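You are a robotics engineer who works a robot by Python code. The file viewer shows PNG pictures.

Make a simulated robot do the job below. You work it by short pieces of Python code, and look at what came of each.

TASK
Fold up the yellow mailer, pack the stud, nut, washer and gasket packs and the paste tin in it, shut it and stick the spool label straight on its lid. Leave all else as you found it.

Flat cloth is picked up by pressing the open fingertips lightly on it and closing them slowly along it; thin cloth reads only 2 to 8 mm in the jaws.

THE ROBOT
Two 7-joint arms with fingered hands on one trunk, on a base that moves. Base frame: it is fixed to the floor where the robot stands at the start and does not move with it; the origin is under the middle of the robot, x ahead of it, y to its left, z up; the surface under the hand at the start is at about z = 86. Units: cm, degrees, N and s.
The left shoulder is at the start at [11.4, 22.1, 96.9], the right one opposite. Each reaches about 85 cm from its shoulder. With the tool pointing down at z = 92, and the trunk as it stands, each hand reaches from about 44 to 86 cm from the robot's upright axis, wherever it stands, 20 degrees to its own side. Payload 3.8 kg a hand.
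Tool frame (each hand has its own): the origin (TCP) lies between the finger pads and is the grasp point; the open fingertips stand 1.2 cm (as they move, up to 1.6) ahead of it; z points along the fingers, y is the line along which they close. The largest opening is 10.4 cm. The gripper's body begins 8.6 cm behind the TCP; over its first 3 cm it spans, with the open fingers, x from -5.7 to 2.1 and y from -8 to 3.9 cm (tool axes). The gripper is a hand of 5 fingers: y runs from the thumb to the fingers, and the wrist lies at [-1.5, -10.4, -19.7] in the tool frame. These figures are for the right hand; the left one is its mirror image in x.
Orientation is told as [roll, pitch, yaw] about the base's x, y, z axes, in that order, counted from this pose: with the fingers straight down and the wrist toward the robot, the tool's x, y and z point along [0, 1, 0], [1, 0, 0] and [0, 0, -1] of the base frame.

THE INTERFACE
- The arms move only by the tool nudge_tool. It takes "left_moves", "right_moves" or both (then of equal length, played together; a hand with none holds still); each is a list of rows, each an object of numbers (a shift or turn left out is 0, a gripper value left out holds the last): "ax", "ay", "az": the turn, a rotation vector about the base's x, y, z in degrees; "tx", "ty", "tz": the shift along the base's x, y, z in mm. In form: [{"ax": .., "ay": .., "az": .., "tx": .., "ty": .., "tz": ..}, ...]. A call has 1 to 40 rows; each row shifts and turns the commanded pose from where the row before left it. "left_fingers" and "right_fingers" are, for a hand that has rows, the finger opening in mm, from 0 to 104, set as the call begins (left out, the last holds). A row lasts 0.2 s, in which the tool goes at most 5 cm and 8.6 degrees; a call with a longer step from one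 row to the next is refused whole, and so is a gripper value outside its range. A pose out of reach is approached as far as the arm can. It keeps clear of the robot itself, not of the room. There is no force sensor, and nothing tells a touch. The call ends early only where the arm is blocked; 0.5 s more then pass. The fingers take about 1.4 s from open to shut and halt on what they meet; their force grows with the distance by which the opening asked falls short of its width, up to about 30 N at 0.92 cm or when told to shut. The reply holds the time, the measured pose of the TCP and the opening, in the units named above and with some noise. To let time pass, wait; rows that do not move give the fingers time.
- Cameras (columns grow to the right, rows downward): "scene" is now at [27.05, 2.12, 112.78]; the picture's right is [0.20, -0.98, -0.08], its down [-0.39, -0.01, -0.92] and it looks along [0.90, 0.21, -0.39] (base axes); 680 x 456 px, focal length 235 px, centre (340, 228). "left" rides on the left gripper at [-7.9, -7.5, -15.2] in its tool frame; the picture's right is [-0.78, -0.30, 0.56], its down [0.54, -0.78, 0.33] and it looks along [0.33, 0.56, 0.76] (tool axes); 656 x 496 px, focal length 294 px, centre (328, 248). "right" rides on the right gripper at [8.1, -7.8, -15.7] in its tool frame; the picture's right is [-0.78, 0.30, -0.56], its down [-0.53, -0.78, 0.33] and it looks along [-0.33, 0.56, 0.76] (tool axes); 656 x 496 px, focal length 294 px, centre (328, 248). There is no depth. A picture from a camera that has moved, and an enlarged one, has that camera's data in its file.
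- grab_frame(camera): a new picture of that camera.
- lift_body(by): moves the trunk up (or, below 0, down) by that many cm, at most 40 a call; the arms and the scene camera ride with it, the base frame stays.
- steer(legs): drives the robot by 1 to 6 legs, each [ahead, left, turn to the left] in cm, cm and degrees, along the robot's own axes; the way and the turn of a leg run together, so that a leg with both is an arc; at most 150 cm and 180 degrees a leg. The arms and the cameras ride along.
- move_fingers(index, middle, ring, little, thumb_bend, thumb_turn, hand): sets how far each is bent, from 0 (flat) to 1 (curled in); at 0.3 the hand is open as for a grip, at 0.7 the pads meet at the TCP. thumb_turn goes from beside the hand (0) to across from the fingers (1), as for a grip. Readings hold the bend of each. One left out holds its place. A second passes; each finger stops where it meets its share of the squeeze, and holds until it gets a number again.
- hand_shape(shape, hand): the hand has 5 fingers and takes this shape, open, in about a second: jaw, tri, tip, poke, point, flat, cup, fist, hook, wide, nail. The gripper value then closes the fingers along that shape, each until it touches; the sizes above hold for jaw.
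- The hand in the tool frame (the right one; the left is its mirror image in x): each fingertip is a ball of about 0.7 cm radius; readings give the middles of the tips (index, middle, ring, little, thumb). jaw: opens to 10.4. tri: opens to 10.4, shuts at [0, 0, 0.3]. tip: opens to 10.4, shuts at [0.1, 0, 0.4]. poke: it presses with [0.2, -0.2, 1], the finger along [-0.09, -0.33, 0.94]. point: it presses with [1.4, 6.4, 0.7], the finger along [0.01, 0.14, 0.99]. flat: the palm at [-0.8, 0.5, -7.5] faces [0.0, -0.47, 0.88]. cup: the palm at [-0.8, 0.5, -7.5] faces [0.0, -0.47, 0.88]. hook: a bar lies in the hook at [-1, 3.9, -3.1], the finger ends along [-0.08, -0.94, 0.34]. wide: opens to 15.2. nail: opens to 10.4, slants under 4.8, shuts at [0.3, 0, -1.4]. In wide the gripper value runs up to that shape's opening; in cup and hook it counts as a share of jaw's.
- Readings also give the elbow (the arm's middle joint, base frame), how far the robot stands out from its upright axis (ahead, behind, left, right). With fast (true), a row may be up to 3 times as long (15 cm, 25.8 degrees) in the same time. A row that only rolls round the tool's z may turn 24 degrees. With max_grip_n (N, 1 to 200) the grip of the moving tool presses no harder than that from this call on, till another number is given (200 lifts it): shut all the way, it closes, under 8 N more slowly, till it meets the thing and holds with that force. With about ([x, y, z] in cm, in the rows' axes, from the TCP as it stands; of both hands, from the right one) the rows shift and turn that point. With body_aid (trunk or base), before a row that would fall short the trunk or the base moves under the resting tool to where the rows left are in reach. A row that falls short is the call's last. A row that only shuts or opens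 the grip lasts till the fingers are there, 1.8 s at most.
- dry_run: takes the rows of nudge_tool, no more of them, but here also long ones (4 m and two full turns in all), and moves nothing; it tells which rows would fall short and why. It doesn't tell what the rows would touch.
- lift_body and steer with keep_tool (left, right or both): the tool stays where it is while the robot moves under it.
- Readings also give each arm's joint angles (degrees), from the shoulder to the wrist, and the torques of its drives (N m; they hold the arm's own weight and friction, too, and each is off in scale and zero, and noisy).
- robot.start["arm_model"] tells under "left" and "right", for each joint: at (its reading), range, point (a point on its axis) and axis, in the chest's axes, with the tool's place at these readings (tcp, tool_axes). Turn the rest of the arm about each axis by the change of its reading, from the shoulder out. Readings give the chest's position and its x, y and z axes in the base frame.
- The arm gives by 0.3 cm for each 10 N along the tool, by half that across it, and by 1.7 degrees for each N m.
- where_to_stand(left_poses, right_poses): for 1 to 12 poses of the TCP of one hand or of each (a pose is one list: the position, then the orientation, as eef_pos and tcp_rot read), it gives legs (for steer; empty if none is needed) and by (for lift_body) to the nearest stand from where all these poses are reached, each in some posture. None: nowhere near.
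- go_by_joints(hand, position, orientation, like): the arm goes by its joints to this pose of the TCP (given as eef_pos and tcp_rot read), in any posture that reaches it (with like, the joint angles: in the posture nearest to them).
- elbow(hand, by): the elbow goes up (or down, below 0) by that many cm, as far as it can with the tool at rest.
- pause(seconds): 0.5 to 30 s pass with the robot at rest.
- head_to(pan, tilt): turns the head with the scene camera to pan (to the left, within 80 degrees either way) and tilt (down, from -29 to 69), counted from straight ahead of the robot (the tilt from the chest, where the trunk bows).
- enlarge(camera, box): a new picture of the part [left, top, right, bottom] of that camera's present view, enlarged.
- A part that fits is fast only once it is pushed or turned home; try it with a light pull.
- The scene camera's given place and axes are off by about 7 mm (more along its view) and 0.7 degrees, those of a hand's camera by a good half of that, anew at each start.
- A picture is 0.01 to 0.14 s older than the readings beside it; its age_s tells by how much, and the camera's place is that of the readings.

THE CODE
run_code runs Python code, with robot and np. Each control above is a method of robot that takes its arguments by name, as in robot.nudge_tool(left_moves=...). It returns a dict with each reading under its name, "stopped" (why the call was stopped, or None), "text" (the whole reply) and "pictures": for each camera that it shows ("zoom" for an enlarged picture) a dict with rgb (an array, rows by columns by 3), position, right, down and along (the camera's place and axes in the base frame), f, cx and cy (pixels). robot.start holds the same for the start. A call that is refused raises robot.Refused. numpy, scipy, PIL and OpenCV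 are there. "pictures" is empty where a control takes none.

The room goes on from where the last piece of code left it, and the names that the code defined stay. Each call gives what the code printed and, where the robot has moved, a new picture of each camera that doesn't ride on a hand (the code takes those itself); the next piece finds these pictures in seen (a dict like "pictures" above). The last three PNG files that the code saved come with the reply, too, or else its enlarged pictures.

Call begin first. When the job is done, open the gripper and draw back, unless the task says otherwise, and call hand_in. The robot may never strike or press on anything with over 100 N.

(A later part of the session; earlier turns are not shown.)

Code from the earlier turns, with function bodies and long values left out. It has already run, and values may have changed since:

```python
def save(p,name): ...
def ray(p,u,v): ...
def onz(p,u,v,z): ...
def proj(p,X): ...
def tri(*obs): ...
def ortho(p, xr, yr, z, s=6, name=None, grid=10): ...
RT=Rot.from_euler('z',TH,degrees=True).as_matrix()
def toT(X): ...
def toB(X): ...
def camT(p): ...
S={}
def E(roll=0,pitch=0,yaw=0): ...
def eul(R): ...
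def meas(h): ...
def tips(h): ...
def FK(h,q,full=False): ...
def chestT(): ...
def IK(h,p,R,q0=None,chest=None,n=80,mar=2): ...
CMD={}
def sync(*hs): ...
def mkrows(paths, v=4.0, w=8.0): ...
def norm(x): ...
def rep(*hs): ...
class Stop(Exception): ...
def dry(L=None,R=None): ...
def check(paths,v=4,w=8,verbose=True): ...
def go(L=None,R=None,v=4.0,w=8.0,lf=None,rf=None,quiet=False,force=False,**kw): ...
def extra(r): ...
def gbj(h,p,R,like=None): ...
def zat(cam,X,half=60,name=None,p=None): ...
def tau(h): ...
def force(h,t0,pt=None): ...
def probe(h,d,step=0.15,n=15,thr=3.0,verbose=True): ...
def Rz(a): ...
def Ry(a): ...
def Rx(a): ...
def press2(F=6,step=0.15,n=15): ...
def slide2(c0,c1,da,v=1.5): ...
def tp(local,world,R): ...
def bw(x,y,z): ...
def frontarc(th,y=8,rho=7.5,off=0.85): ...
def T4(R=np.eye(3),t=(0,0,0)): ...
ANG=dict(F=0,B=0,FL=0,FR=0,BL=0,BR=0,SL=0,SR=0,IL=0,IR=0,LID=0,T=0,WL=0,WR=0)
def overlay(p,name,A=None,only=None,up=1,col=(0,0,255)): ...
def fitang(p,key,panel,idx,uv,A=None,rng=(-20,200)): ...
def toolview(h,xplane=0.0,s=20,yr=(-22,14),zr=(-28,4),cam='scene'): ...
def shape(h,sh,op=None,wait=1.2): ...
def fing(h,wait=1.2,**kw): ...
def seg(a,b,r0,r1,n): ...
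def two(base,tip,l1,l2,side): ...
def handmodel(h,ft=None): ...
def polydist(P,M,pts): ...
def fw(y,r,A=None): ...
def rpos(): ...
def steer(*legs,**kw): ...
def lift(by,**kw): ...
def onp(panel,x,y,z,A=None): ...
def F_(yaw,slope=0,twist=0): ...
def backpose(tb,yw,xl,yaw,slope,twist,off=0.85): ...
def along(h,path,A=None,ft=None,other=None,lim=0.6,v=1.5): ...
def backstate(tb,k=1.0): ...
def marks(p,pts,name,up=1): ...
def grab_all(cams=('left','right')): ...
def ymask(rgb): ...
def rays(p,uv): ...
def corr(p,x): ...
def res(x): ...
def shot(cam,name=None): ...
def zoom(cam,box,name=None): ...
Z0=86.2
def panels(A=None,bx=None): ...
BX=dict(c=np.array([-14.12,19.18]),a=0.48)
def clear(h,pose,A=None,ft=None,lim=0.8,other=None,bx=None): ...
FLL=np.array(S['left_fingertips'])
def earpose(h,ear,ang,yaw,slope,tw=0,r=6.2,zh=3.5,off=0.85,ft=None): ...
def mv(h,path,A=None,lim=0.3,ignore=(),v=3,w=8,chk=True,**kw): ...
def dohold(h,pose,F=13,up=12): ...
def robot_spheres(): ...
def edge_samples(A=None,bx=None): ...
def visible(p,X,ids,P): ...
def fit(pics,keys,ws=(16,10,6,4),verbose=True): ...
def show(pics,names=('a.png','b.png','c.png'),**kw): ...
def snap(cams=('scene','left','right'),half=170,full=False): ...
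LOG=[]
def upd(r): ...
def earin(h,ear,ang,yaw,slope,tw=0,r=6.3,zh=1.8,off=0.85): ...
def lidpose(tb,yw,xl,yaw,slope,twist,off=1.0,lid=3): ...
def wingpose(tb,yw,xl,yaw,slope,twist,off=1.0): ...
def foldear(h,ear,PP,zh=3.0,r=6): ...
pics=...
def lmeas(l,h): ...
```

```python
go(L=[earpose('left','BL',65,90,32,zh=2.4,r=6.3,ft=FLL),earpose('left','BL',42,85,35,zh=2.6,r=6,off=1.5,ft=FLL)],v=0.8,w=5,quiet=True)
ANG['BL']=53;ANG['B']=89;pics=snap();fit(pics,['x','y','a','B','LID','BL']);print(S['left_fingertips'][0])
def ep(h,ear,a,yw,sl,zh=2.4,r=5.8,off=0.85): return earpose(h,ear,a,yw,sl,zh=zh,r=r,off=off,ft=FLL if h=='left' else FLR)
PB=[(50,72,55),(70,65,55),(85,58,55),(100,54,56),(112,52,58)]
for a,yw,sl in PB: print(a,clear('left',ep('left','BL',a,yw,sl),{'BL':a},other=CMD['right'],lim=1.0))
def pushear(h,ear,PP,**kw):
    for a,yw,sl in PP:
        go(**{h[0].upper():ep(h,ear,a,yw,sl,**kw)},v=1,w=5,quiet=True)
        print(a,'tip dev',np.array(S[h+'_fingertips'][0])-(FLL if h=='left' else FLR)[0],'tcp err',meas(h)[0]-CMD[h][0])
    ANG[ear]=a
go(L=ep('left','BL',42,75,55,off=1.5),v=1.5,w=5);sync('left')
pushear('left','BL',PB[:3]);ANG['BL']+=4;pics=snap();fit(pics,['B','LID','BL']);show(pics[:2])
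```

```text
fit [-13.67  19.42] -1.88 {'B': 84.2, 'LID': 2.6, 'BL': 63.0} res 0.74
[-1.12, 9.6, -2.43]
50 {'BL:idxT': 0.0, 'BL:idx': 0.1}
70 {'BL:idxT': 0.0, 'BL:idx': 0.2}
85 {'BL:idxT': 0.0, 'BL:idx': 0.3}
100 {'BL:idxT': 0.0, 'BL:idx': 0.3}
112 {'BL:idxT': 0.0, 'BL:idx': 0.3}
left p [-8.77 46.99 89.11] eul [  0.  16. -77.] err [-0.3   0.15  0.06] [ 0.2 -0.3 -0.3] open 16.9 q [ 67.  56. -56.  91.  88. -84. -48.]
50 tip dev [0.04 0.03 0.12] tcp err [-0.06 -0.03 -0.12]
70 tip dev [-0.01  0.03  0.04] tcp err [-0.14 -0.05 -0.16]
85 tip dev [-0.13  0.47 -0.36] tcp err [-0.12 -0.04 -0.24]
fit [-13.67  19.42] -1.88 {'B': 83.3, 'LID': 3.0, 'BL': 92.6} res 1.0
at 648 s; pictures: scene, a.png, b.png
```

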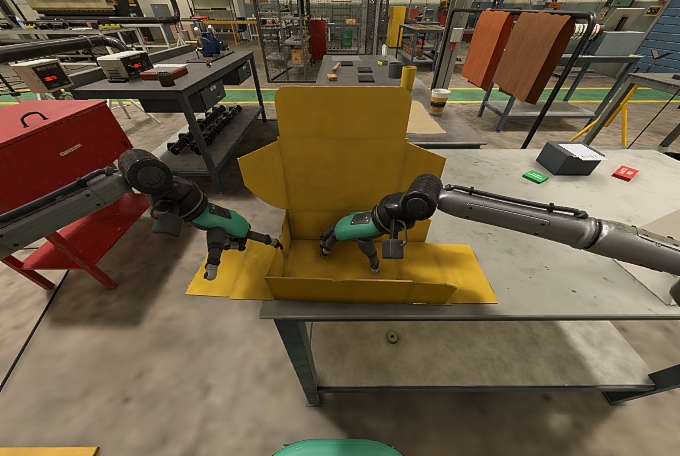

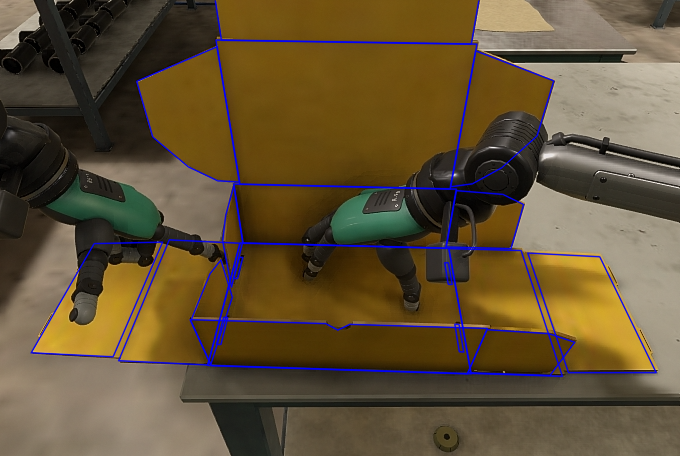

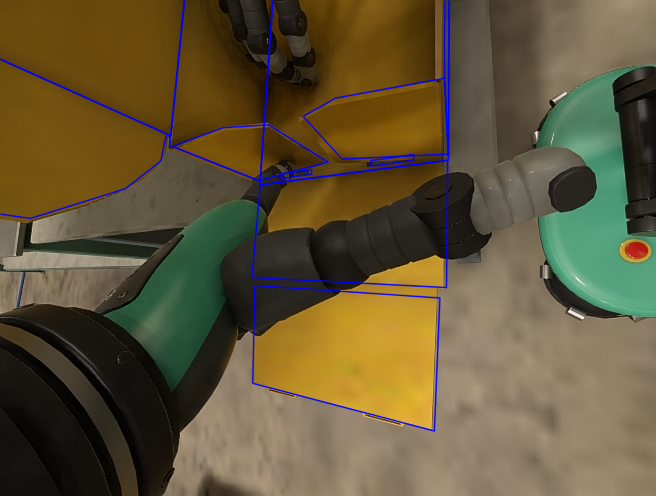

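```python
ANG['B']=90
pushear('left','BL',[(98,54,56)],zh=2.0);pushear('left','BL',[(110,52,58)],zh=1.6)
ANG['BL']+=7;ANG['B']=87;pics=snap();fit(pics,['B','LID','BL']);show(pics[1:2],['c.png'])
sv=ANG['B'];ANG['B']=90
go(L=[ep('left','BL',95,54,56,zh=1.6),ep('left','BL',70,65,55,zh=1.6,off=1.4)],v=0.7,w=5,quiet=True)
go(L=(CMD['left'][0]+[-2,5,4],None),v=2,quiet=True)
ANG['B']=sv;ANG['BL']=87;pics=snap();fit(pics,['x','y','a','F','FL','B','LID','BL']);show(pics[:2])
```

```text
98 tip dev [-0.28 -0.84  0.95] tcp err [-0.09 -0.18 -0.07]
110 tip dev [ 0.76  0.26 -0.34] tcp err [-0.14 -0.14 -0.08]
fit [-13.67  19.42] -1.88 {'B': 82.5, 'LID': 3.6, 'BL': 112.4} res 0.9
fit [-13.58  19.41] -1.69 {'F': 85.6, 'FL': 94.3, 'B': 79.4, 'LID': 2.0, 'BL': 80.1} res 0.52
at 657 s; pictures: scene, c.png, a.png, b.png
```

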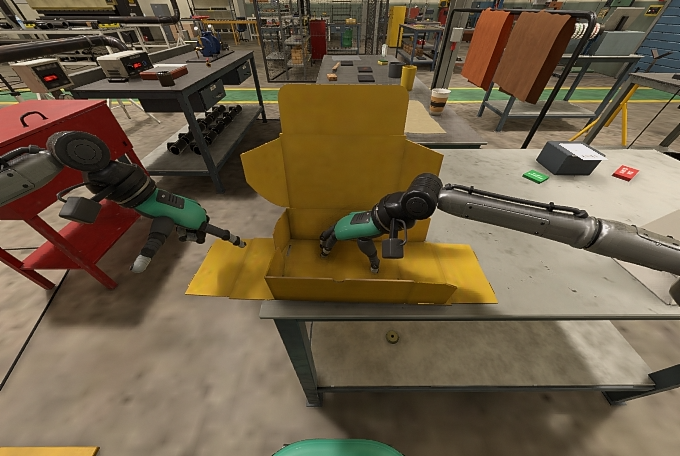

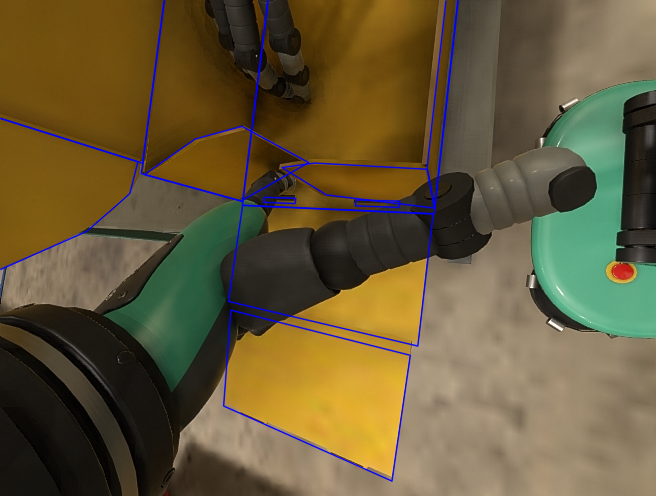

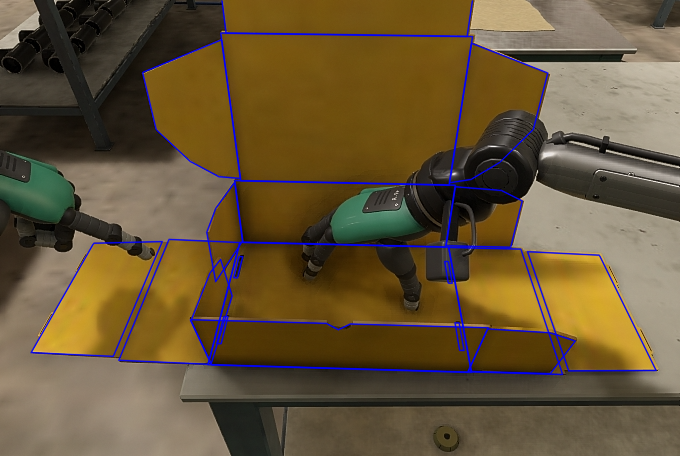

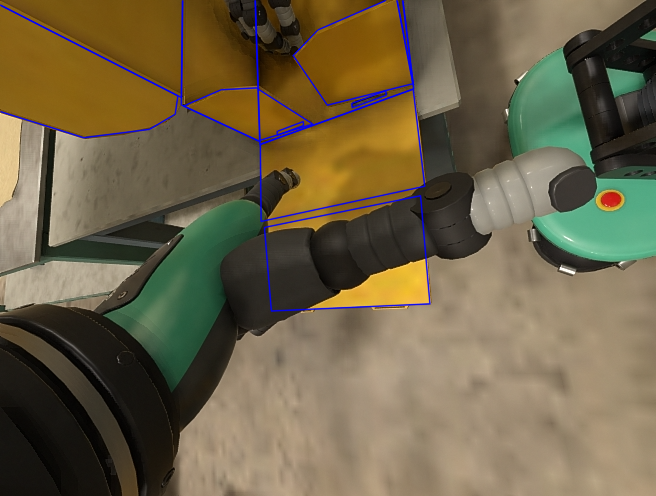

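```python
mv('left',[([-16,46,106],E(0,0,-70))],chk=False)
shape('left','tip',40,wait=2.0);TIPL=np.array(S['left_fingertips']);print(TIPL)
SH0=TIPL.copy();SH0[0]=[0,.8,.35];SH0[4]=[0,-.8,.3]
def pinchpose(ear,a,yaw,A=None,zh=5.8,r=6.1,pit=0,roll=0):
    s=1 if ear[1]=='L' else -1;sx=-1 if ear[0]=='F' else 1
    return tp([0,0,0.35],onp(ear,sx*zh,s*r,-0.1,{**(A or {}),ear:a}),Ry(roll)@E(0,pit,yaw))
for yaw,roll in((-70,0),(-80,-10),(-85,-15)):
  for a,B in((80,79),(90,88),(105,89),(120,89)):
    ps=pinchpose('BL',a,yaw+(a-80)*0.5,dict(B=B),roll=roll);print(yaw,a,clear('left',ps,dict(BL=a,B=B),SH0,other=CMD['right'],lim=0.5))
```

```text
[[-0.01  2.58  0.43]
 [ 0.89 -0.35 -4.73]
 [ 2.48 -0.68 -5.42]
 [ 3.65 -0.83 -6.06]
 [-0.03 -2.75  0.27]]
-70 80 {'BL:idxT': -0.3, 'BL:thT': -0.1, 'BL:mid': 0.3, 'BL:th': 0.4, 'BL:idx': 0.4}
-70 90 {'BL:idxT': -0.2, 'BL:thT': -0.0, 'WL:palm': -0.0, 'BL:mid': 0.1, 'WL:lit': 0.1, 'BL:idx': 0.4, 'BL:th': 0.5}
-70 105 {'BL:idxT': -0.2, 'BL:thT': 0.0, 'BL:mid': 0.1, 'WL:palm': 0.1, 'WL:lit': 0.1, 'LID:lit': 0.4, 'BL:idx': 0.5}
-70 120 {'BL:idxT': -0.2, 'LID:lit': -0.0, 'BL:thT': 0.0, 'WL:lit': 0.0, 'LID:palm': 0.1, 'BL:mid': 0.1, 'WL:palm': 0.1, 'LID:ring': 0.5, 'BL:idx': 0.5}
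-80 80 {'BL:idxT': -0.2, 'BL:thT': -0.0, 'BL:th': 0.5, 'BL:idx': 0.5}
-80 90 {'BL:idxT': -0.2, 'BL:thT': 0.0, 'BL:mid': 0.3, 'BL:idx': 0.5}
-80 105 {'BL:idxT': -0.2, 'BL:thT': 0.0, 'BL:mid': 0.3, 'BL:idx': 0.5}
-80 120 {'BL:idxT': -0.2, 'BL:thT': 0.1, 'BL:mid': 0.3, 'BL:idx': 0.4}
-85 80 {'BL:idxT': -0.2, 'BL:thT': 0.0, 'BL:th': 0.5}
-85 90 {'BL:idxT': -0.2, 'BL:thT': 0.0, 'BL:mid': 0.5, 'BL:idx': 0.5}
-85 105 {'BL:idxT': -0.2, 'BL:thT': 0.0, 'BL:mid': 0.5, 'BL:idx': 0.5}
-85 120 {'BL:idxT': -0.2, 'BL:thT': 0.0, 'BL:idx': 0.4, 'BL:mid': 0.5}
at 666 s; pictures: scene
```

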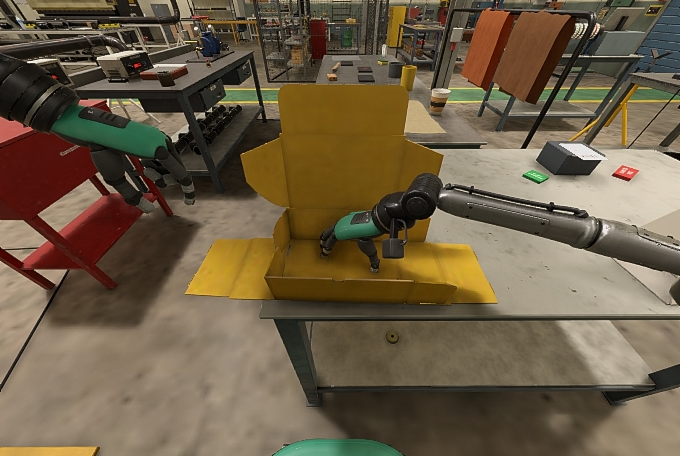

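```python
def pp(a,B): return pinchpose('BL',a,-88+(a-80)*0.6,dict(B=B),roll=-15)
p0=pp(80,79.4)
mv('left',[(p0[0]+[-3,0,7],p0[1]),p0],v=2);upd(robot.pause(seconds=0.5));rep('left')
e=meas('left')[0]-CMD['left'][0];CMD['left']=(CMD['left'][0]+e,CMD['left'][1]);go(L=p0,quiet=True)
go(L=(None,None),lf=0,max_grip_n=8,quiet=True);upd(robot.pause(seconds=0.5));print(S['left_opening'])
go(L=[pp(90,87),pp(105,88),pp(120,88)],v=0.7,w=4)
ANG.update(B=88,BL=120);pics=snap();fit(pics,['x','y','a','B','LID','BL']);show(pics)
```

```text
left p [-10.06  32.9   93.29] eul [ 15.  -1. -88.] err [-0.22  0.03 -0.05] [-0.3  0.2  0.1] open 3.96 q [ 63.  54. -54. 108.  90. -66. -49.]
0.0
left p [-10.29  28.78  92.32] eul [ 14.  -7. -65.] err [-0.02  0.03 -0.2 ] [-0.1 -0.1  0.2] open 0.0 q [ 59.  53. -55. 118.  66. -57. -11.]
fit [-13.52  19.26] -1.75 {'B': 88.7, 'LID': 3.0, 'BL': 116.9} res 0.56
at 677 s; pictures: scene, a.png, b.png, c.png
```

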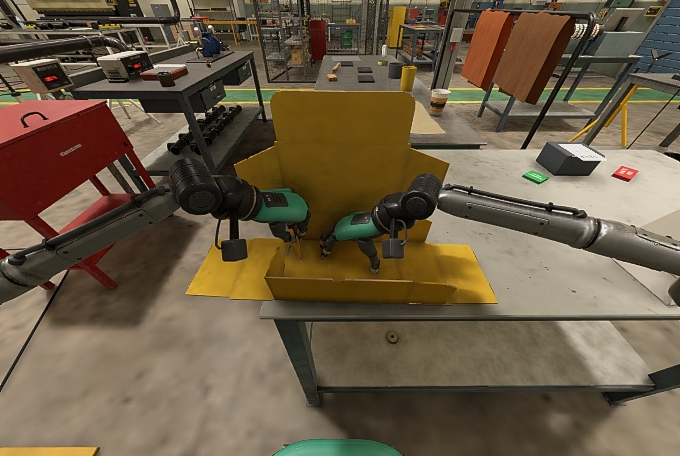

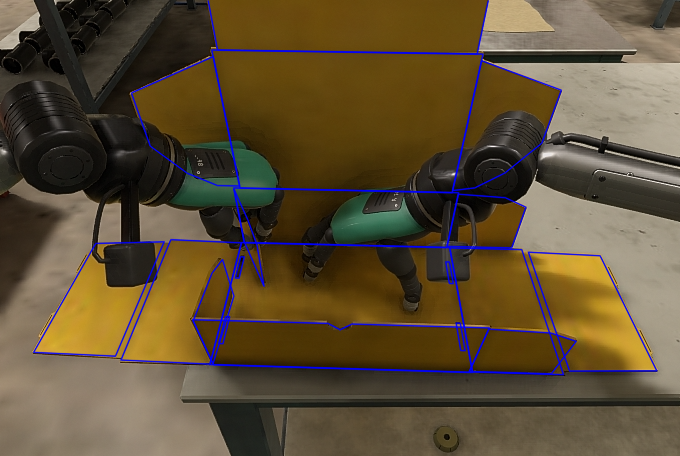

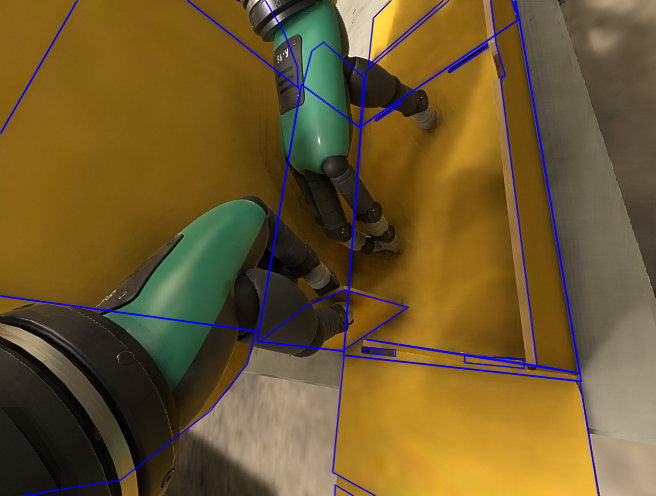

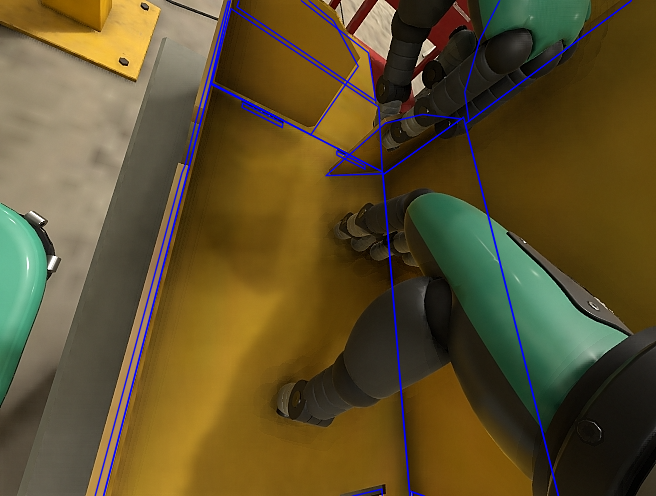

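```python
go(L=[pp(124,88),pp(105,88),pp(91,88)],v=0.7,w=4,quiet=True)
go(L=(None,None),lf=35,quiet=True);upd(robot.pause(seconds=0.6))
go(L=(CMD['left'][0]+[-2,0,6],None),v=1.5,quiet=True)
ANG.update(B=84,BL=88);pics=snap();fit(pics,['x','y','a','F','FL','B','LID','BL'])
def pf(a): return pinchpose('FL',a,-88-(a-90)*0.6,roll=0)
p0=pf(ANG['FL']);print(clear('left',p0,other=CMD['right']))
mv('left',[(p0[0]+[0,0,6],p0[1]),p0],v=2,ignore=('FL:mid',))
go(L=(None,None),lf=0,max_grip_n=8,quiet=True);upd(robot.pause(seconds=0.5))
go(L=[pf(78),pf(87)],v=0.6,w=4,quiet=True)
go(L=(None,None),lf=35,quiet=True);upd(robot.pause(seconds=0.6))
go(L=[(CMD['left'][0]+[0,0,6],None),([-16,44,104],E(0,0,-70))],v=2,quiet=True)
ANG.update(FL=88);pics=snap();fit(pics,['x','y','a','F','FL','B','LID','BL','SL','IL']);show(pics)
```

```text
fit [-13.57  19.36] -1.64 {'F': 85.1, 'FL': 93.2, 'B': 89.7, 'LID': 0.1, 'BL': 88.3} res 0.54
{}
fit [-13.53  19.45] -1.71 {'F': 85.6, 'FL': 85.1, 'B': 89.5, 'LID': -0.3, 'BL': 88.4, 'SL': 1.2, 'IL': -2.3} res 0.5
at 700 s; pictures: scene, a.png, b.png, c.png
```

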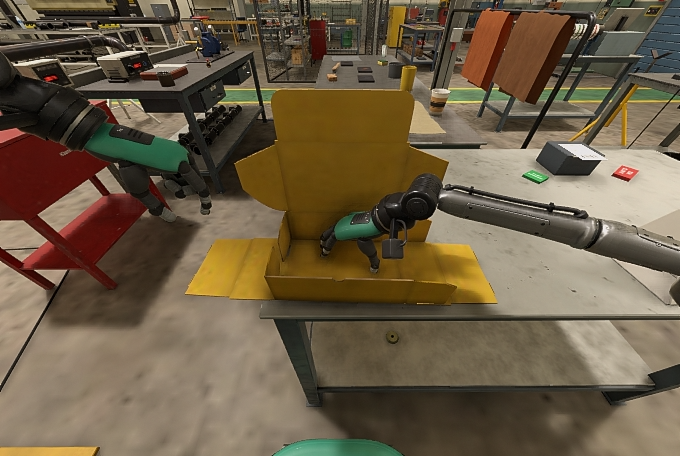

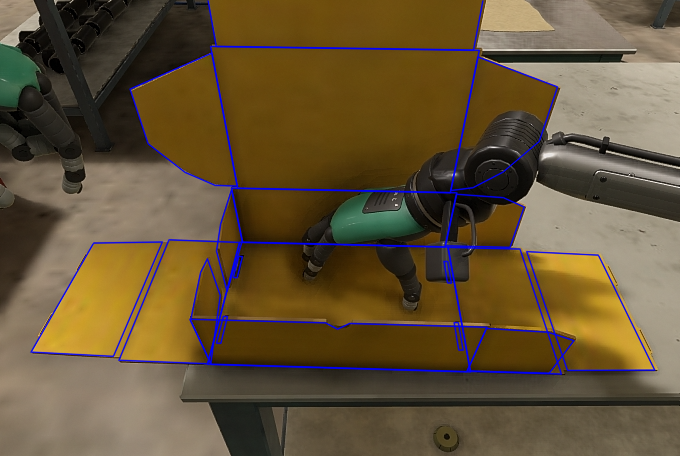

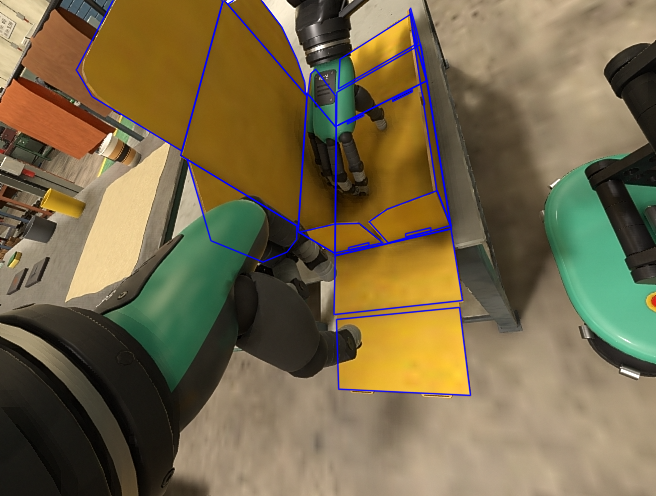

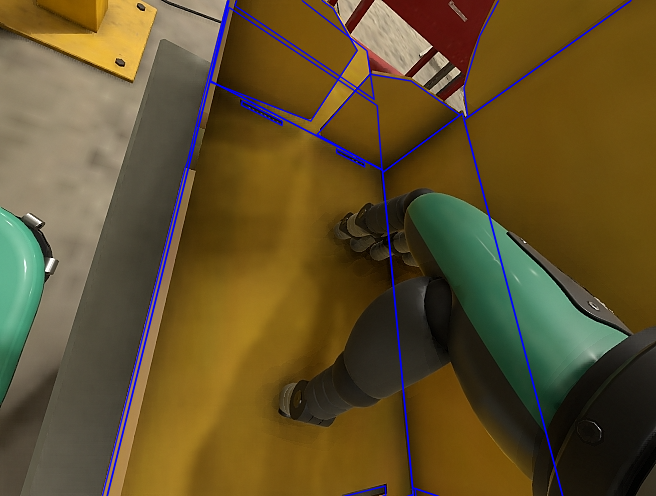

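```python
go(R=[(CMD['right'][0]+[-1.5,0,3],None),(CMD['right'][0]+[-3,-2,13],None),([-16,-8,104],E(0,0,40))],v=2.5,quiet=True)
go(L=(None,None),lf=104,max_grip_n=200,quiet=True)
shape('left','jaw',104);shape('right','tip',40,wait=1.8)
pics=snap();fit(pics,['x','y','a','F','FL','B','LID','BL','FR','BR','SR','IR','WR'])
holdL=tp([0,0,0.4],bw(0.3,1.5,87.0),E(0,0,-70));print(clear('left',holdL))
mv('left',[(holdL[0]+[-4,0,14],holdL[1]),(holdL[0]+[-1,0,4],holdL[1]),(holdL[0]+[0,0,0.8],holdL[1])],ignore=('base','table'),lim=0.2)
print(probe('left',[0,0,-1],0.25,12,15,verbose=False),tips('left')[[0,1,4]])
SHR=np.array(S['right_fingertips']);SHR[0]=[0,.8,.35];SHR[4]=[0,-.8,.3]
def pfr(a,F=86): return pinchpose('FR',a,8+a*0.78,dict(F=F))
q=None
for a in(0,30,60,90,122):
    ps=pfr(a);q,e=IK('right',*ps,q);print(a,q.round(0),round(e,2),clear('right',ps,dict(FR=a),SHR,other=CMD['left'],lim=0.5))
```

```text
fit [-13.51  19.33] -1.61 {'F': 86.1, 'FL': 85.5, 'B': 89.0, 'LID': 0.6, 'BL': 88.5, 'FR': 0.1, 'BR': 1.2, 'SR': 0.8, 'IR': 0.4, 'WR': 2.1} res 0.5
{'base:midT': -0.1, 'base:idxT': 0.1, 'base:thT': 0.1, 'table:midT': 0.2, 'base:ringT': 0.3, 'table:idxT': 0.4, 'table:thT': 0.4, 'table:ringT': 0.6}
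True [[-11.61  14.81  87.23]
 [-10.06  15.46  87.06]
 [-15.13  26.16  86.99]]
0 [ 101.   78. -100.  142.   58.  -68.   62.] 2.65 {'FR:idxT': -0.2, 'FR:thT': 0.0}
30 [ 101.   82. -100.  139.   66.  -53.   33.] 0.01 {'FR:idxT': -0.2, 'FR:thT': 0.1}
60 [ 102.   75. -100.  127.   89.  -48.   -3.] 0.0 {'FR:idxT': -0.2, 'FR:thT': 0.1}
90 [100.  65. -97. 116. 109. -53. -35.] 0.01 {'FR:idxT': -0.2, 'FR:thT': 0.0, 'FR:idx': 0.5}
122 [ 98.  54. -95. 107. 120. -63. -59.] 0.0 {'FR:idxT': -0.2, 'FR:thT': 0.0, 'FR:idx': 0.4}
at 729 s; pictures: scene, 974_zoom.png
```

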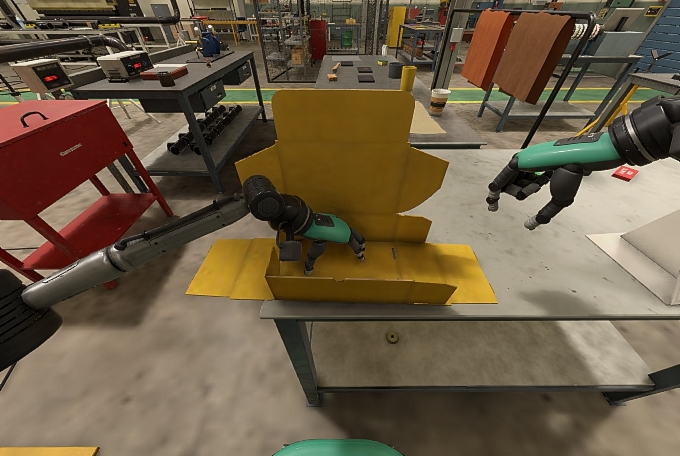

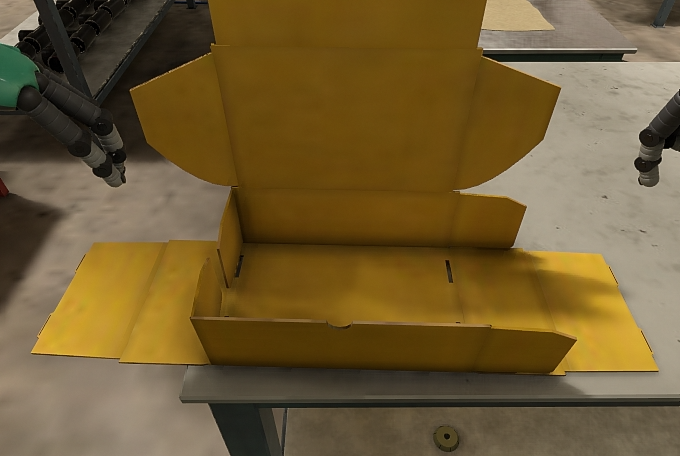

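```python
lift(5,keep_tool='both');sync('right')
def pfr(a,F=86): return pinchpose('FR',a,18+a*0.7,dict(F=F))
def settle(h,ps):
    e=meas(h)[0]-CMD[h][0];CMD[h]=(CMD[h][0]+e,CMD[h][1]);go(**{h[0].upper():ps},quiet=True)
p0=pfr(0)
mv('right',[(p0[0]+[0,0,7],p0[1]),p0],v=2,ignore=('FR:mid',));settle('right',p0)
go(R=(None,None),rf=0,max_grip_n=8,quiet=True);upd(robot.pause(seconds=0.5))
go(R=[pfr(a) for a in(15,30,45,60)],v=0.7,w=4)
ANG['FR']=60;pics=snap();fit(pics,['x','y','a','F','FR']);show(pics)
```

```text
None [] [-60.3   19.9  120.65]
DRY: right hand would fall short: row 7 (row 7: joint 4 at its end (1 is at the shoulder); short by 1.3 cm and 2.0 degrees; another posture of the arm reaches the last pose; with body_aid the robot looks for a place from which the rows are in reach)
right fingertips at the last pose, as now bent (base frame): [[44.0, 68.7, 92.0], [41.5, 66.6, 97.1], [41.9, 65.0, 97.9], [42.2, 64.0, 98.6], [39.0, 66.4, 92.1]]
Traceback (most recent call last):
  File "code89", line 7, in <module>
    mv('right',[(p0[0]+[0,0,7],p0[1]),p0],v=2,ignore=('FR:mid',));settle('right',p0)
    ~~^^^^^^^^^^^^^^^^^^^^^^^^^^^^^^^^^^^^^^^^^^^^^^^^^^^^^^^^^^^
  File "code61", line 9, in mv
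    return go(**{h[0].upper():path},v=v,w=w,**kw)
  File "code13", line 27, in go
    print('DRY:',d['text']);raise Stop()
                            ^^^^^^^^^^^^
Stop
at 733 s; pictures: scene
```

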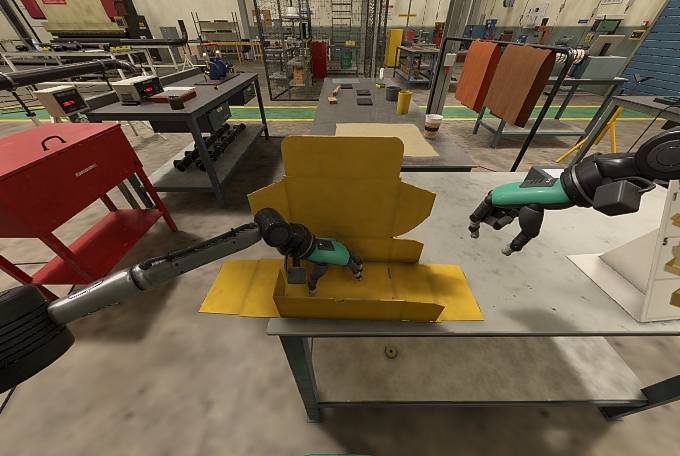

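```python
def pfr(a,F=86): return pinchpose('FR',a,20+a*0.68,dict(F=F),pit=max(0,12-a*0.25))
p0=pfr(0)
mv('right',[(p0[0]+[0,0,5.5],p0[1]),p0],v=2,ignore=('FR:mid',));settle('right',p0)
go(R=(None,None),rf=0,max_grip_n=8,quiet=True);upd(robot.pause(seconds=0.5))
go(R=[pfr(a) for a in(15,30,45,60)],v=0.7,w=4)
ANG['FR']=60;pics=snap();fit(pics,['x','y','a','F','FR']);show(pics)
```

```text
right p [-17.31   3.93  92.79] eul [-0. -0. 61.] err [0.07 0.04 0.09] [ 0.  -0.1 -0.2] open 0.07 q [ 80.  71. -88. 120.  89. -46. -15.]
fit [-13.53  19.33] -1.84 {'F': 85.4, 'FR': 58.7} res 0.5
at 744 s; pictures: scene, a.png, b.png, c.png
```

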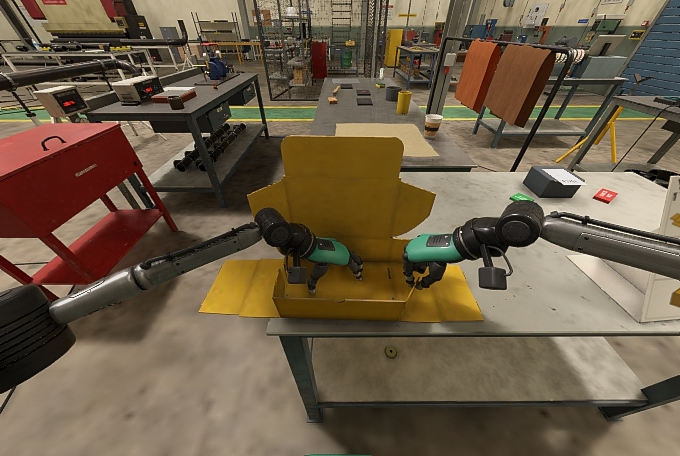

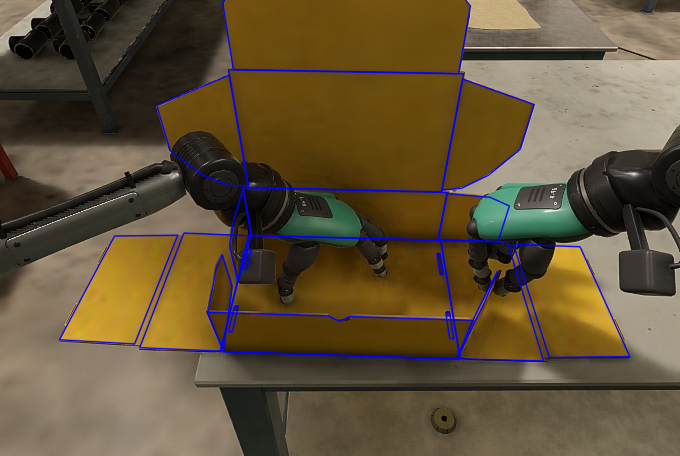

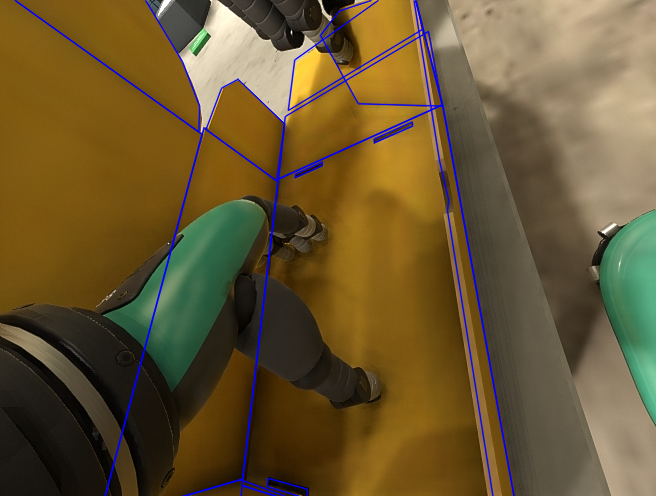

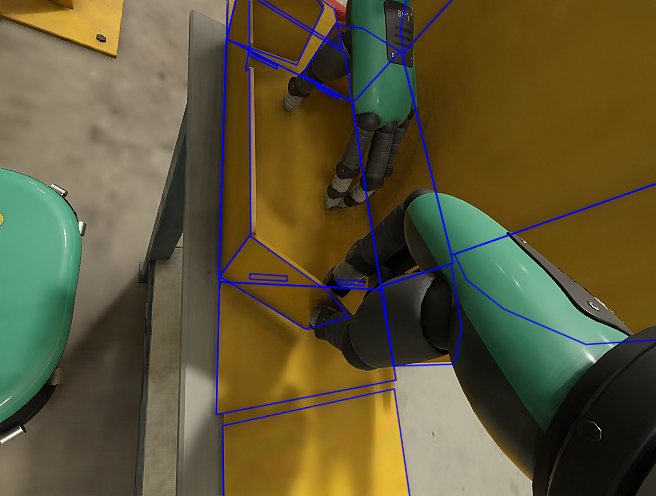

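```python
print(clear('right',pfr(122),dict(FR=122),other=CMD['left'],lim=1.5))
go(R=[pfr(a) for a in(75,90,105,122)],v=0.7,w=4,quiet=True)
ANG['FR']=121;pics=snap();fit(pics,['F','FR'])
go(R=[pfr(105,87),pfr(90,89)],v=0.7,w=4,quiet=True)
go(R=(None,None),rf=35,quiet=True);upd(robot.pause(seconds=0.6))
go(R=[(CMD['right'][0]+[0,0,6],None),([-14,-8,101],E(0,0,75))],v=2,quiet=True)
ANG.update(FR=88,F=88);pics=snap();fit(pics,['x','y','a','F','FL','FR','B','LID','BL','BR']);show(pics[:1])
go(R=(None,None),rf=40,max_grip_n=200,quiet=True)
lift(-6,keep_tool='both');sync('right')
shape('right','point');fing('right',thumb_bend=0,thumb_turn=0,wait=2.0);FLR=np.array(S['right_fingertips']);print(FLR[0])
def pr_(a,yaw,pit,zh=2.8,r=5.8,off=0.85): return tp(FLR[0],onp('BR',zh,-r,-off,{'BR':a}),E(0,pit,yaw))
PBR=[(0,90,-18),(20,88,-18),(40,82,-15),(60,72,-8),(80,62,0),(92,58,0)]
q=None
for a,yw,pt in PBR:
    ps=pr_(a,yw,pt);q,e=IK('right',*ps,q);print(a,q.round(0),round(e,2),clear('right',ps,dict(BR=a),other=CMD['left'],lim=0.9))
```

```text
{'FR:idxT': -0.5, 'FR:idx': 0.0, 'FR:thT': 0.1, 'FR:th': 0.8}
fit [-13.53  19.33] -1.84 {'F': 84.7, 'FR': 119.9} res 0.5
fit [-13.55  19.31] -1.77 {'F': 88.5, 'FL': 83.2, 'FR': 82.7, 'B': 89.7, 'LID': -0.7, 'BL': 87.8, 'BR': 0.9} res 0.53
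None [] [-58.85  19.98 114.85]
[1.37 6.32 0.  ]
0 [ 79.  50. -77.  58. 136. -79. -93.] 0.0 {'BR:idxT': -0.0, 'BR:idx': 0.0}
20 [ 77.  56. -77.  69. 137. -73. -90.] 0.0 {'BR:idxT': -0.0, 'BR:idx': 0.2}
40 [ 76.  65. -78.  84. 134. -63. -80.] 0.01 {'BR:idxT': -0.0, 'BR:idx': 0.2}
60 [ 80.  72. -82. 101. 121. -52. -59.] 0.0 {'BR:idxT': -0.0, 'BR:idx': 0.2}
80 [ 86.  74. -86. 112. 102. -51. -30.] 0.0 {'BR:idxT': -0.0, 'BR:idx': 0.1}
92 [ 86.  74. -87. 116.  96. -49. -20.] 0.0 {'BR:idxT': -0.0, 'BR:idx': 0.1}
at 768 s; pictures: scene, a.png
```

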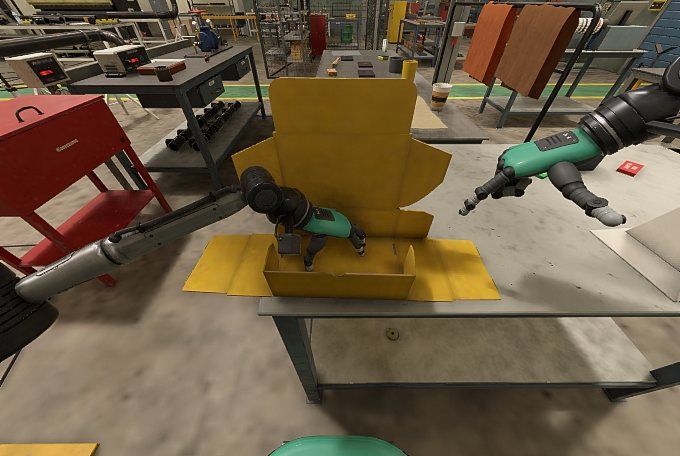

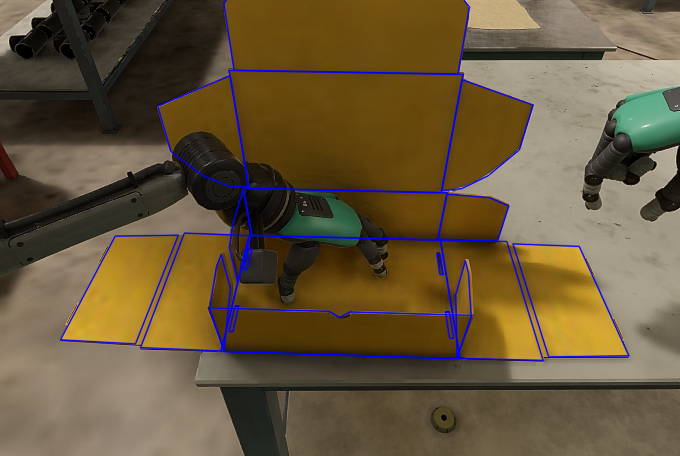

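```python
p0=pr_(0,90,-18,off=1.9)
mv('right',[(p0[0]+[-5,-6,5],p0[1]),(p0[0]+[-0.3,-3.8,0.8],p0[1]),p0]);settle('right',p0)
for a,yw,pt in PBR[:4]:
    go(R=pr_(a,yw,pt),v=1,w=5,quiet=True);print(a,np.array(S['right_fingertips'][0])-FLR[0])
ANG['BR']=63;pics=snap();fit(pics,['x','y','a','B','LID','BR']);show(pics)
```

```text
0 [-0.08 -0.01 -0.01]
20 [-0.08 -0.01 -0.01]
40 [-0.16 -0.22  0.13]
60 [-0.1  -0.18  0.09]
fit [-13.53  19.33] -1.69 {'B': 92.7, 'LID': -0.8, 'BR': 55.7} res 0.57
at 777 s; pictures: scene, a.png, b.png, c.png
```

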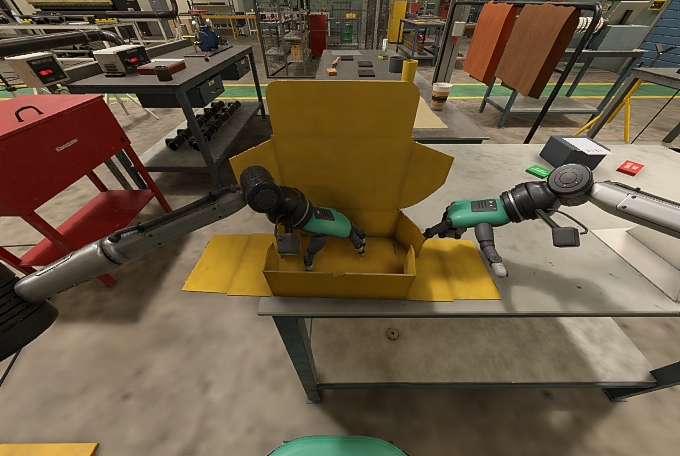

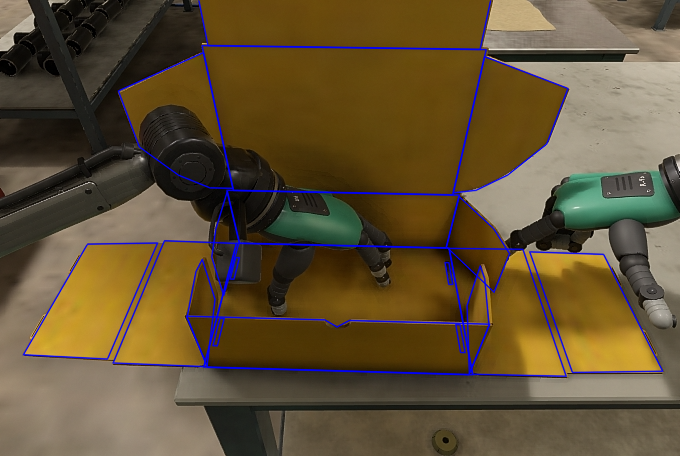

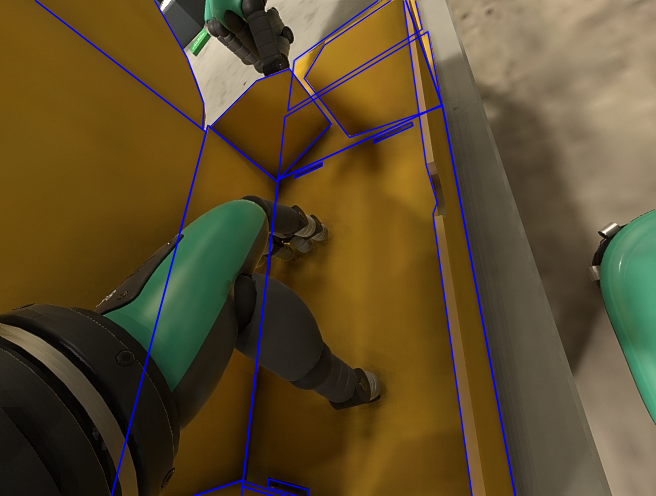

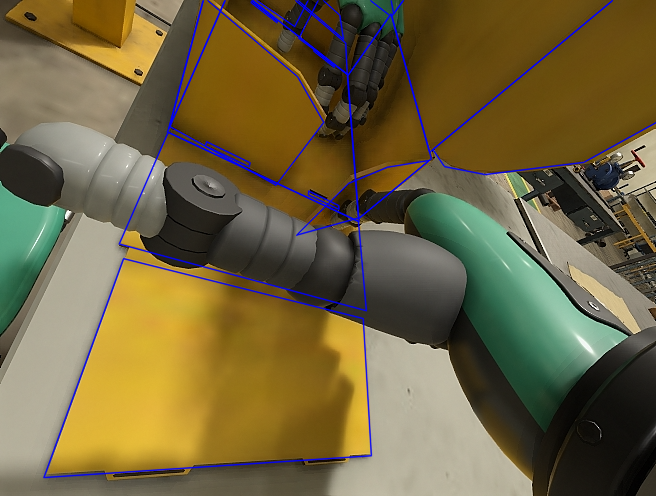

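```python
ANG['B']=90
PBR2=[(80,68,0),(95,66,0),(110,66,0),(125,68,0)]
for a,yw,pt in PBR2: print(a,clear('right',pr_(a,yw,pt,zh=2.3),dict(BR=a),other=CMD['left'],lim=0.9))
for a,yw,pt in PBR2:
    go(R=pr_(a,yw,pt,zh=2.3),v=1,w=5,quiet=True);print(a,np.array(S['right_fingertips'][0])-FLR[0])
ANG['BR']=121;pics=snap();fit(pics,['B','LID','BR'])
go(R=[pr_(105,66,0,zh=2.2),pr_(90,66,0,zh=2.1),pr_(75,70,0,zh=2.1,off=1.5)],v=0.7,w=5,quiet=True)
go(R=(CMD['right'][0]+[-1,-5,6],None),v=2,quiet=True)
ANG['BR']=87;pics=snap();fit(pics,['x','y','a','F','FL','FR','B','LID','BL','BR']);show(pics)
```

```text
80 {'BR:idxT': 0.2, 'BR:idx': 0.3}
95 {'BR:idxT': 0.2, 'BR:idx': 0.3}
110 {'BR:idxT': 0.2, 'BR:idx': 0.3}
125 {'BR:idxT': 0.1, 'BR:idx': 0.2, 'WR:lit': 0.3, 'WR:palm': 0.4}
80 [-0.1  -0.18  0.09]
95 [-0.1  -0.18  0.09]
110 [-0.1  -0.18  0.09]
125 [-0.19 -0.2   0.1 ]
fit [-13.53  19.33] -1.69 {'B': 91.0, 'LID': -0.7, 'BR': 122.3} res 0.58
fit [-13.51  19.26] -1.73 {'F': 87.1, 'FL': 86.0, 'FR': 83.2, 'B': 89.6, 'LID': -0.1, 'BL': 85.2, 'BR': 83.3} res 0.5
at 787 s; pictures: scene, a.png, b.png, c.png
```

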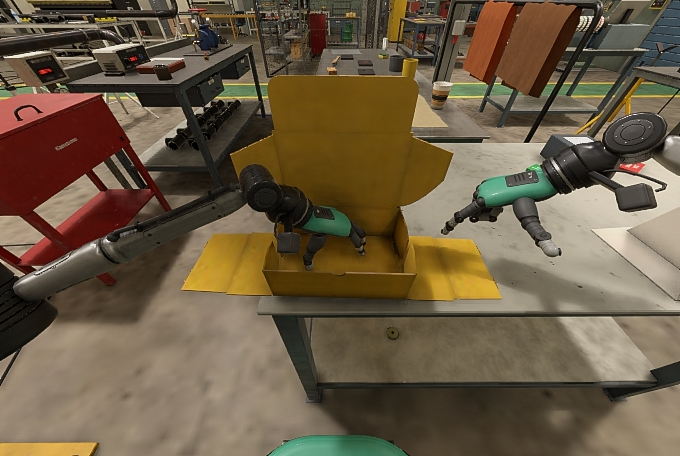

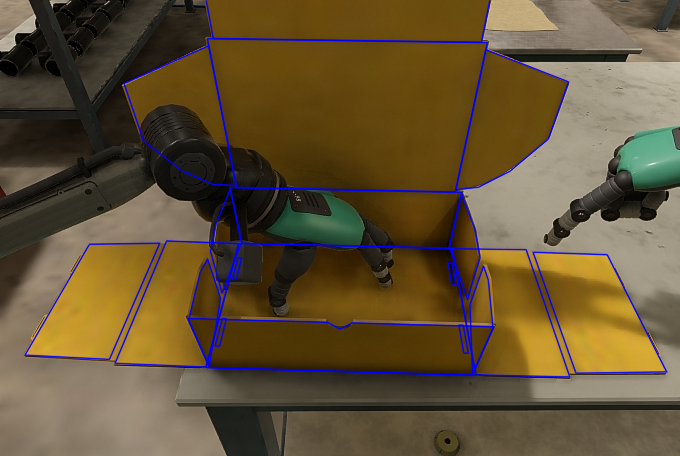

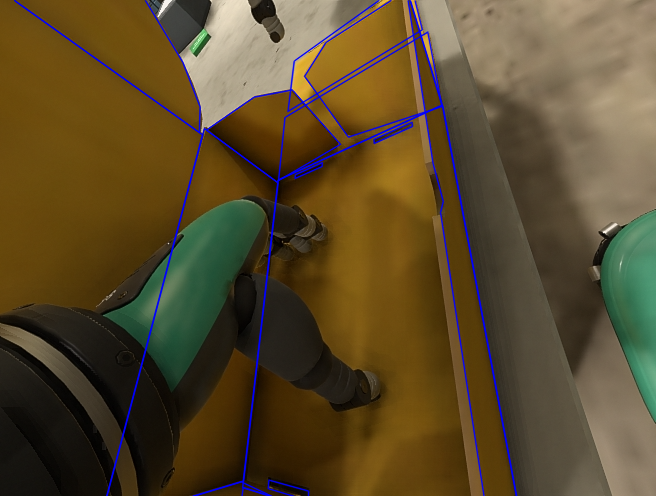

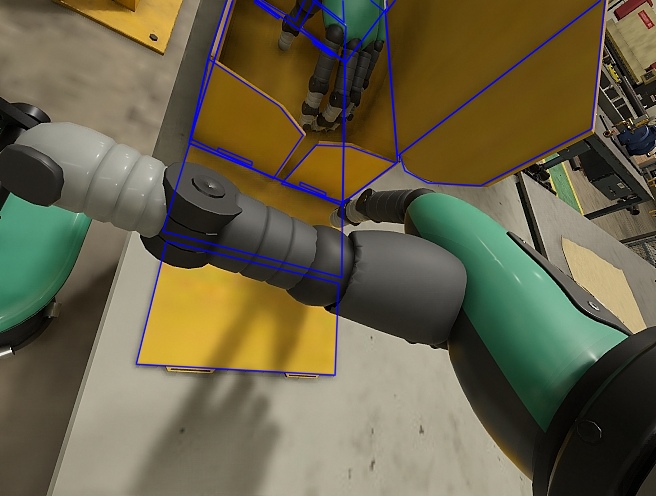

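```python
go(L=[(CMD['left'][0]+[-1,0,3],None),(CMD['left'][0]+[-3,2,14],None),([-18,46,104],E(0,0,-50))],v=2.5,quiet=True)
mv('right',[([-18,-2,104],E(0,0,72))],chk=False)
shape('right','jaw',70,wait=1.8);shape('left','point',wait=1.8);PTL=np.array(S['left_fingertips'])
pics=snap();fit(pics,['x','y','a','F','FL','FR','B','LID','BL','BR','WL','WR'])
holdR=tp([0,0,0.4],bw(-1,-4.5,87.0),E(0,0,76));print(clear('right',holdR))
mv('right',[(holdR[0]+[-2,0,14],holdR[1]),(holdR[0]+[0,0,0.8],holdR[1])],ignore=('base','table'),lim=0.2)
print(probe('right',[0,0,-1],0.25,12,16,verbose=False),tips('right')[[0,1,4]])
def pw(a,off=0.8): return tp(PTL[0],onp('WL',8,6.5,off,dict(WL=a)),E(0,-35,-35))
mv('left',[pw(ANG['WL'],5),pw(ANG['WL'],1.5)])
go(L=[pw(5),pw(-8)],v=0.7,quiet=True)
ANG['WL']=0;ANG['B']=87;pics=snap();fit(pics,['B','LID','WL'])
go(L=[pw(5,1),pw(10,5)],v=1,quiet=True)
pics=snap();fit(pics,['x','y','a','B','LID','WL','BL']);show(pics[:2])
```

```text
fit [-13.46  19.34] -1.65 {'F': 87.2, 'FL': 86.3, 'FR': 82.4, 'B': 89.2, 'LID': 1.0, 'BL': 88.2, 'BR': 83.2, 'WL': 15.7, 'WR': 3.6} res 0.5
{'base:midT': -0.1, 'base:idxT': -0.1, 'base:thT': 0.1, 'base:ringT': 0.2, 'table:midT': 0.2, 'table:idxT': 0.2, 'table:thT': 0.4, 'table:ringT': 0.5}
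True [[-14.22  19.14  86.99]
 [-12.61  18.65  87.03]
 [-15.73  10.66  87.  ]]
fit [-13.46  19.34] -1.65 {'B': 79.5, 'LID': 1.2, 'WL': 16.0} res 0.5
fit [-13.5   19.39] -1.87 {'B': 75.8, 'LID': 3.1, 'WL': 16.1, 'BL': 88.4} res 0.82
at 816 s; pictures: scene, a.png, b.png
```

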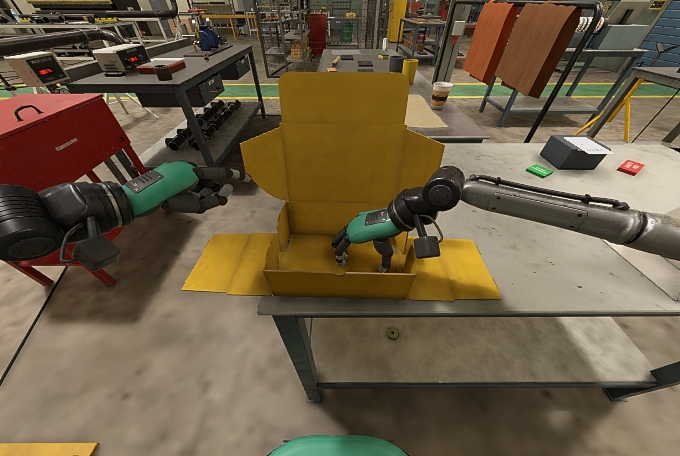

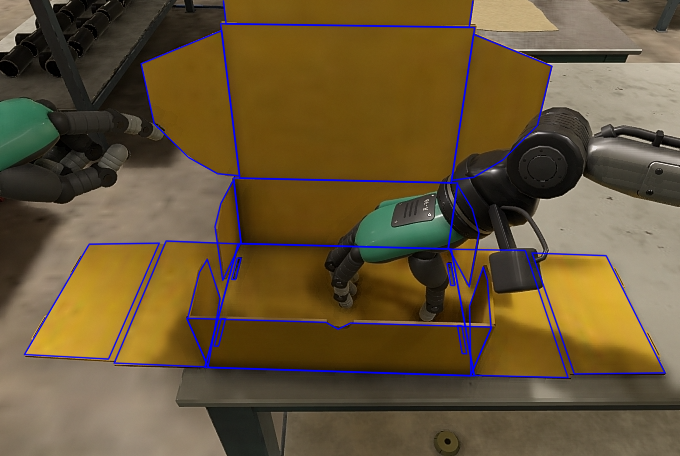

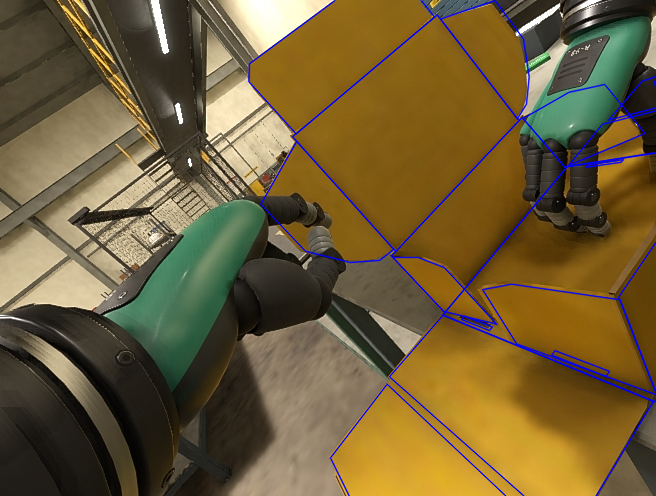

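```python
ANG.update(B=77,LID=1.5)
def pw2(B,w=6.2,off=1.0): return tp(PTL[0],onp('WL',9,w,-off,dict(B=B)),E(0,-40,-74))
print(clear('left',pw2(77)),clear('left',pw2(86),dict(B=86)))
mv('left',[(pw2(77,13,-4)[0],pw2(77)[1]),pw2(77,10,2),pw2(77,6.2,1.8)],lim=0.1)
go(L=pw2(86),v=0.6,quiet=True)
go(L=[pw2(84,6.2,1.8),pw2(84,11,1.8)],v=1,quiet=True)
mv('left',[([-16,58,102],E(0,-30,-80))])
ANG['B']=84;pics=snap();fit(pics,['x','y','a','B','LID','WL','BL']);show(pics[:2])
shape('left','jaw',104,wait=1.8);JAWL=np.array(S['left_fingertips']);print(JAWL)
```

```text
{'WL:idx': -0.1, 'WL:idxT': 0.2} {'WL:idx': 0.1, 'WL:idxT': 0.2}
fit [-13.59  19.54] -1.8 {'B': 87.5, 'LID': 1.1, 'WL': 12.2, 'BL': 89.9} res 0.97
[[-0.62  5.64  0.35]
 [ 1.18  5.89  0.38]
 [ 2.8   5.89 -0.03]
 [ 4.17  5.42 -1.85]
 [ 0.01 -5.97  0.16]]
at 830 s; pictures: scene, a.png, b.png
```

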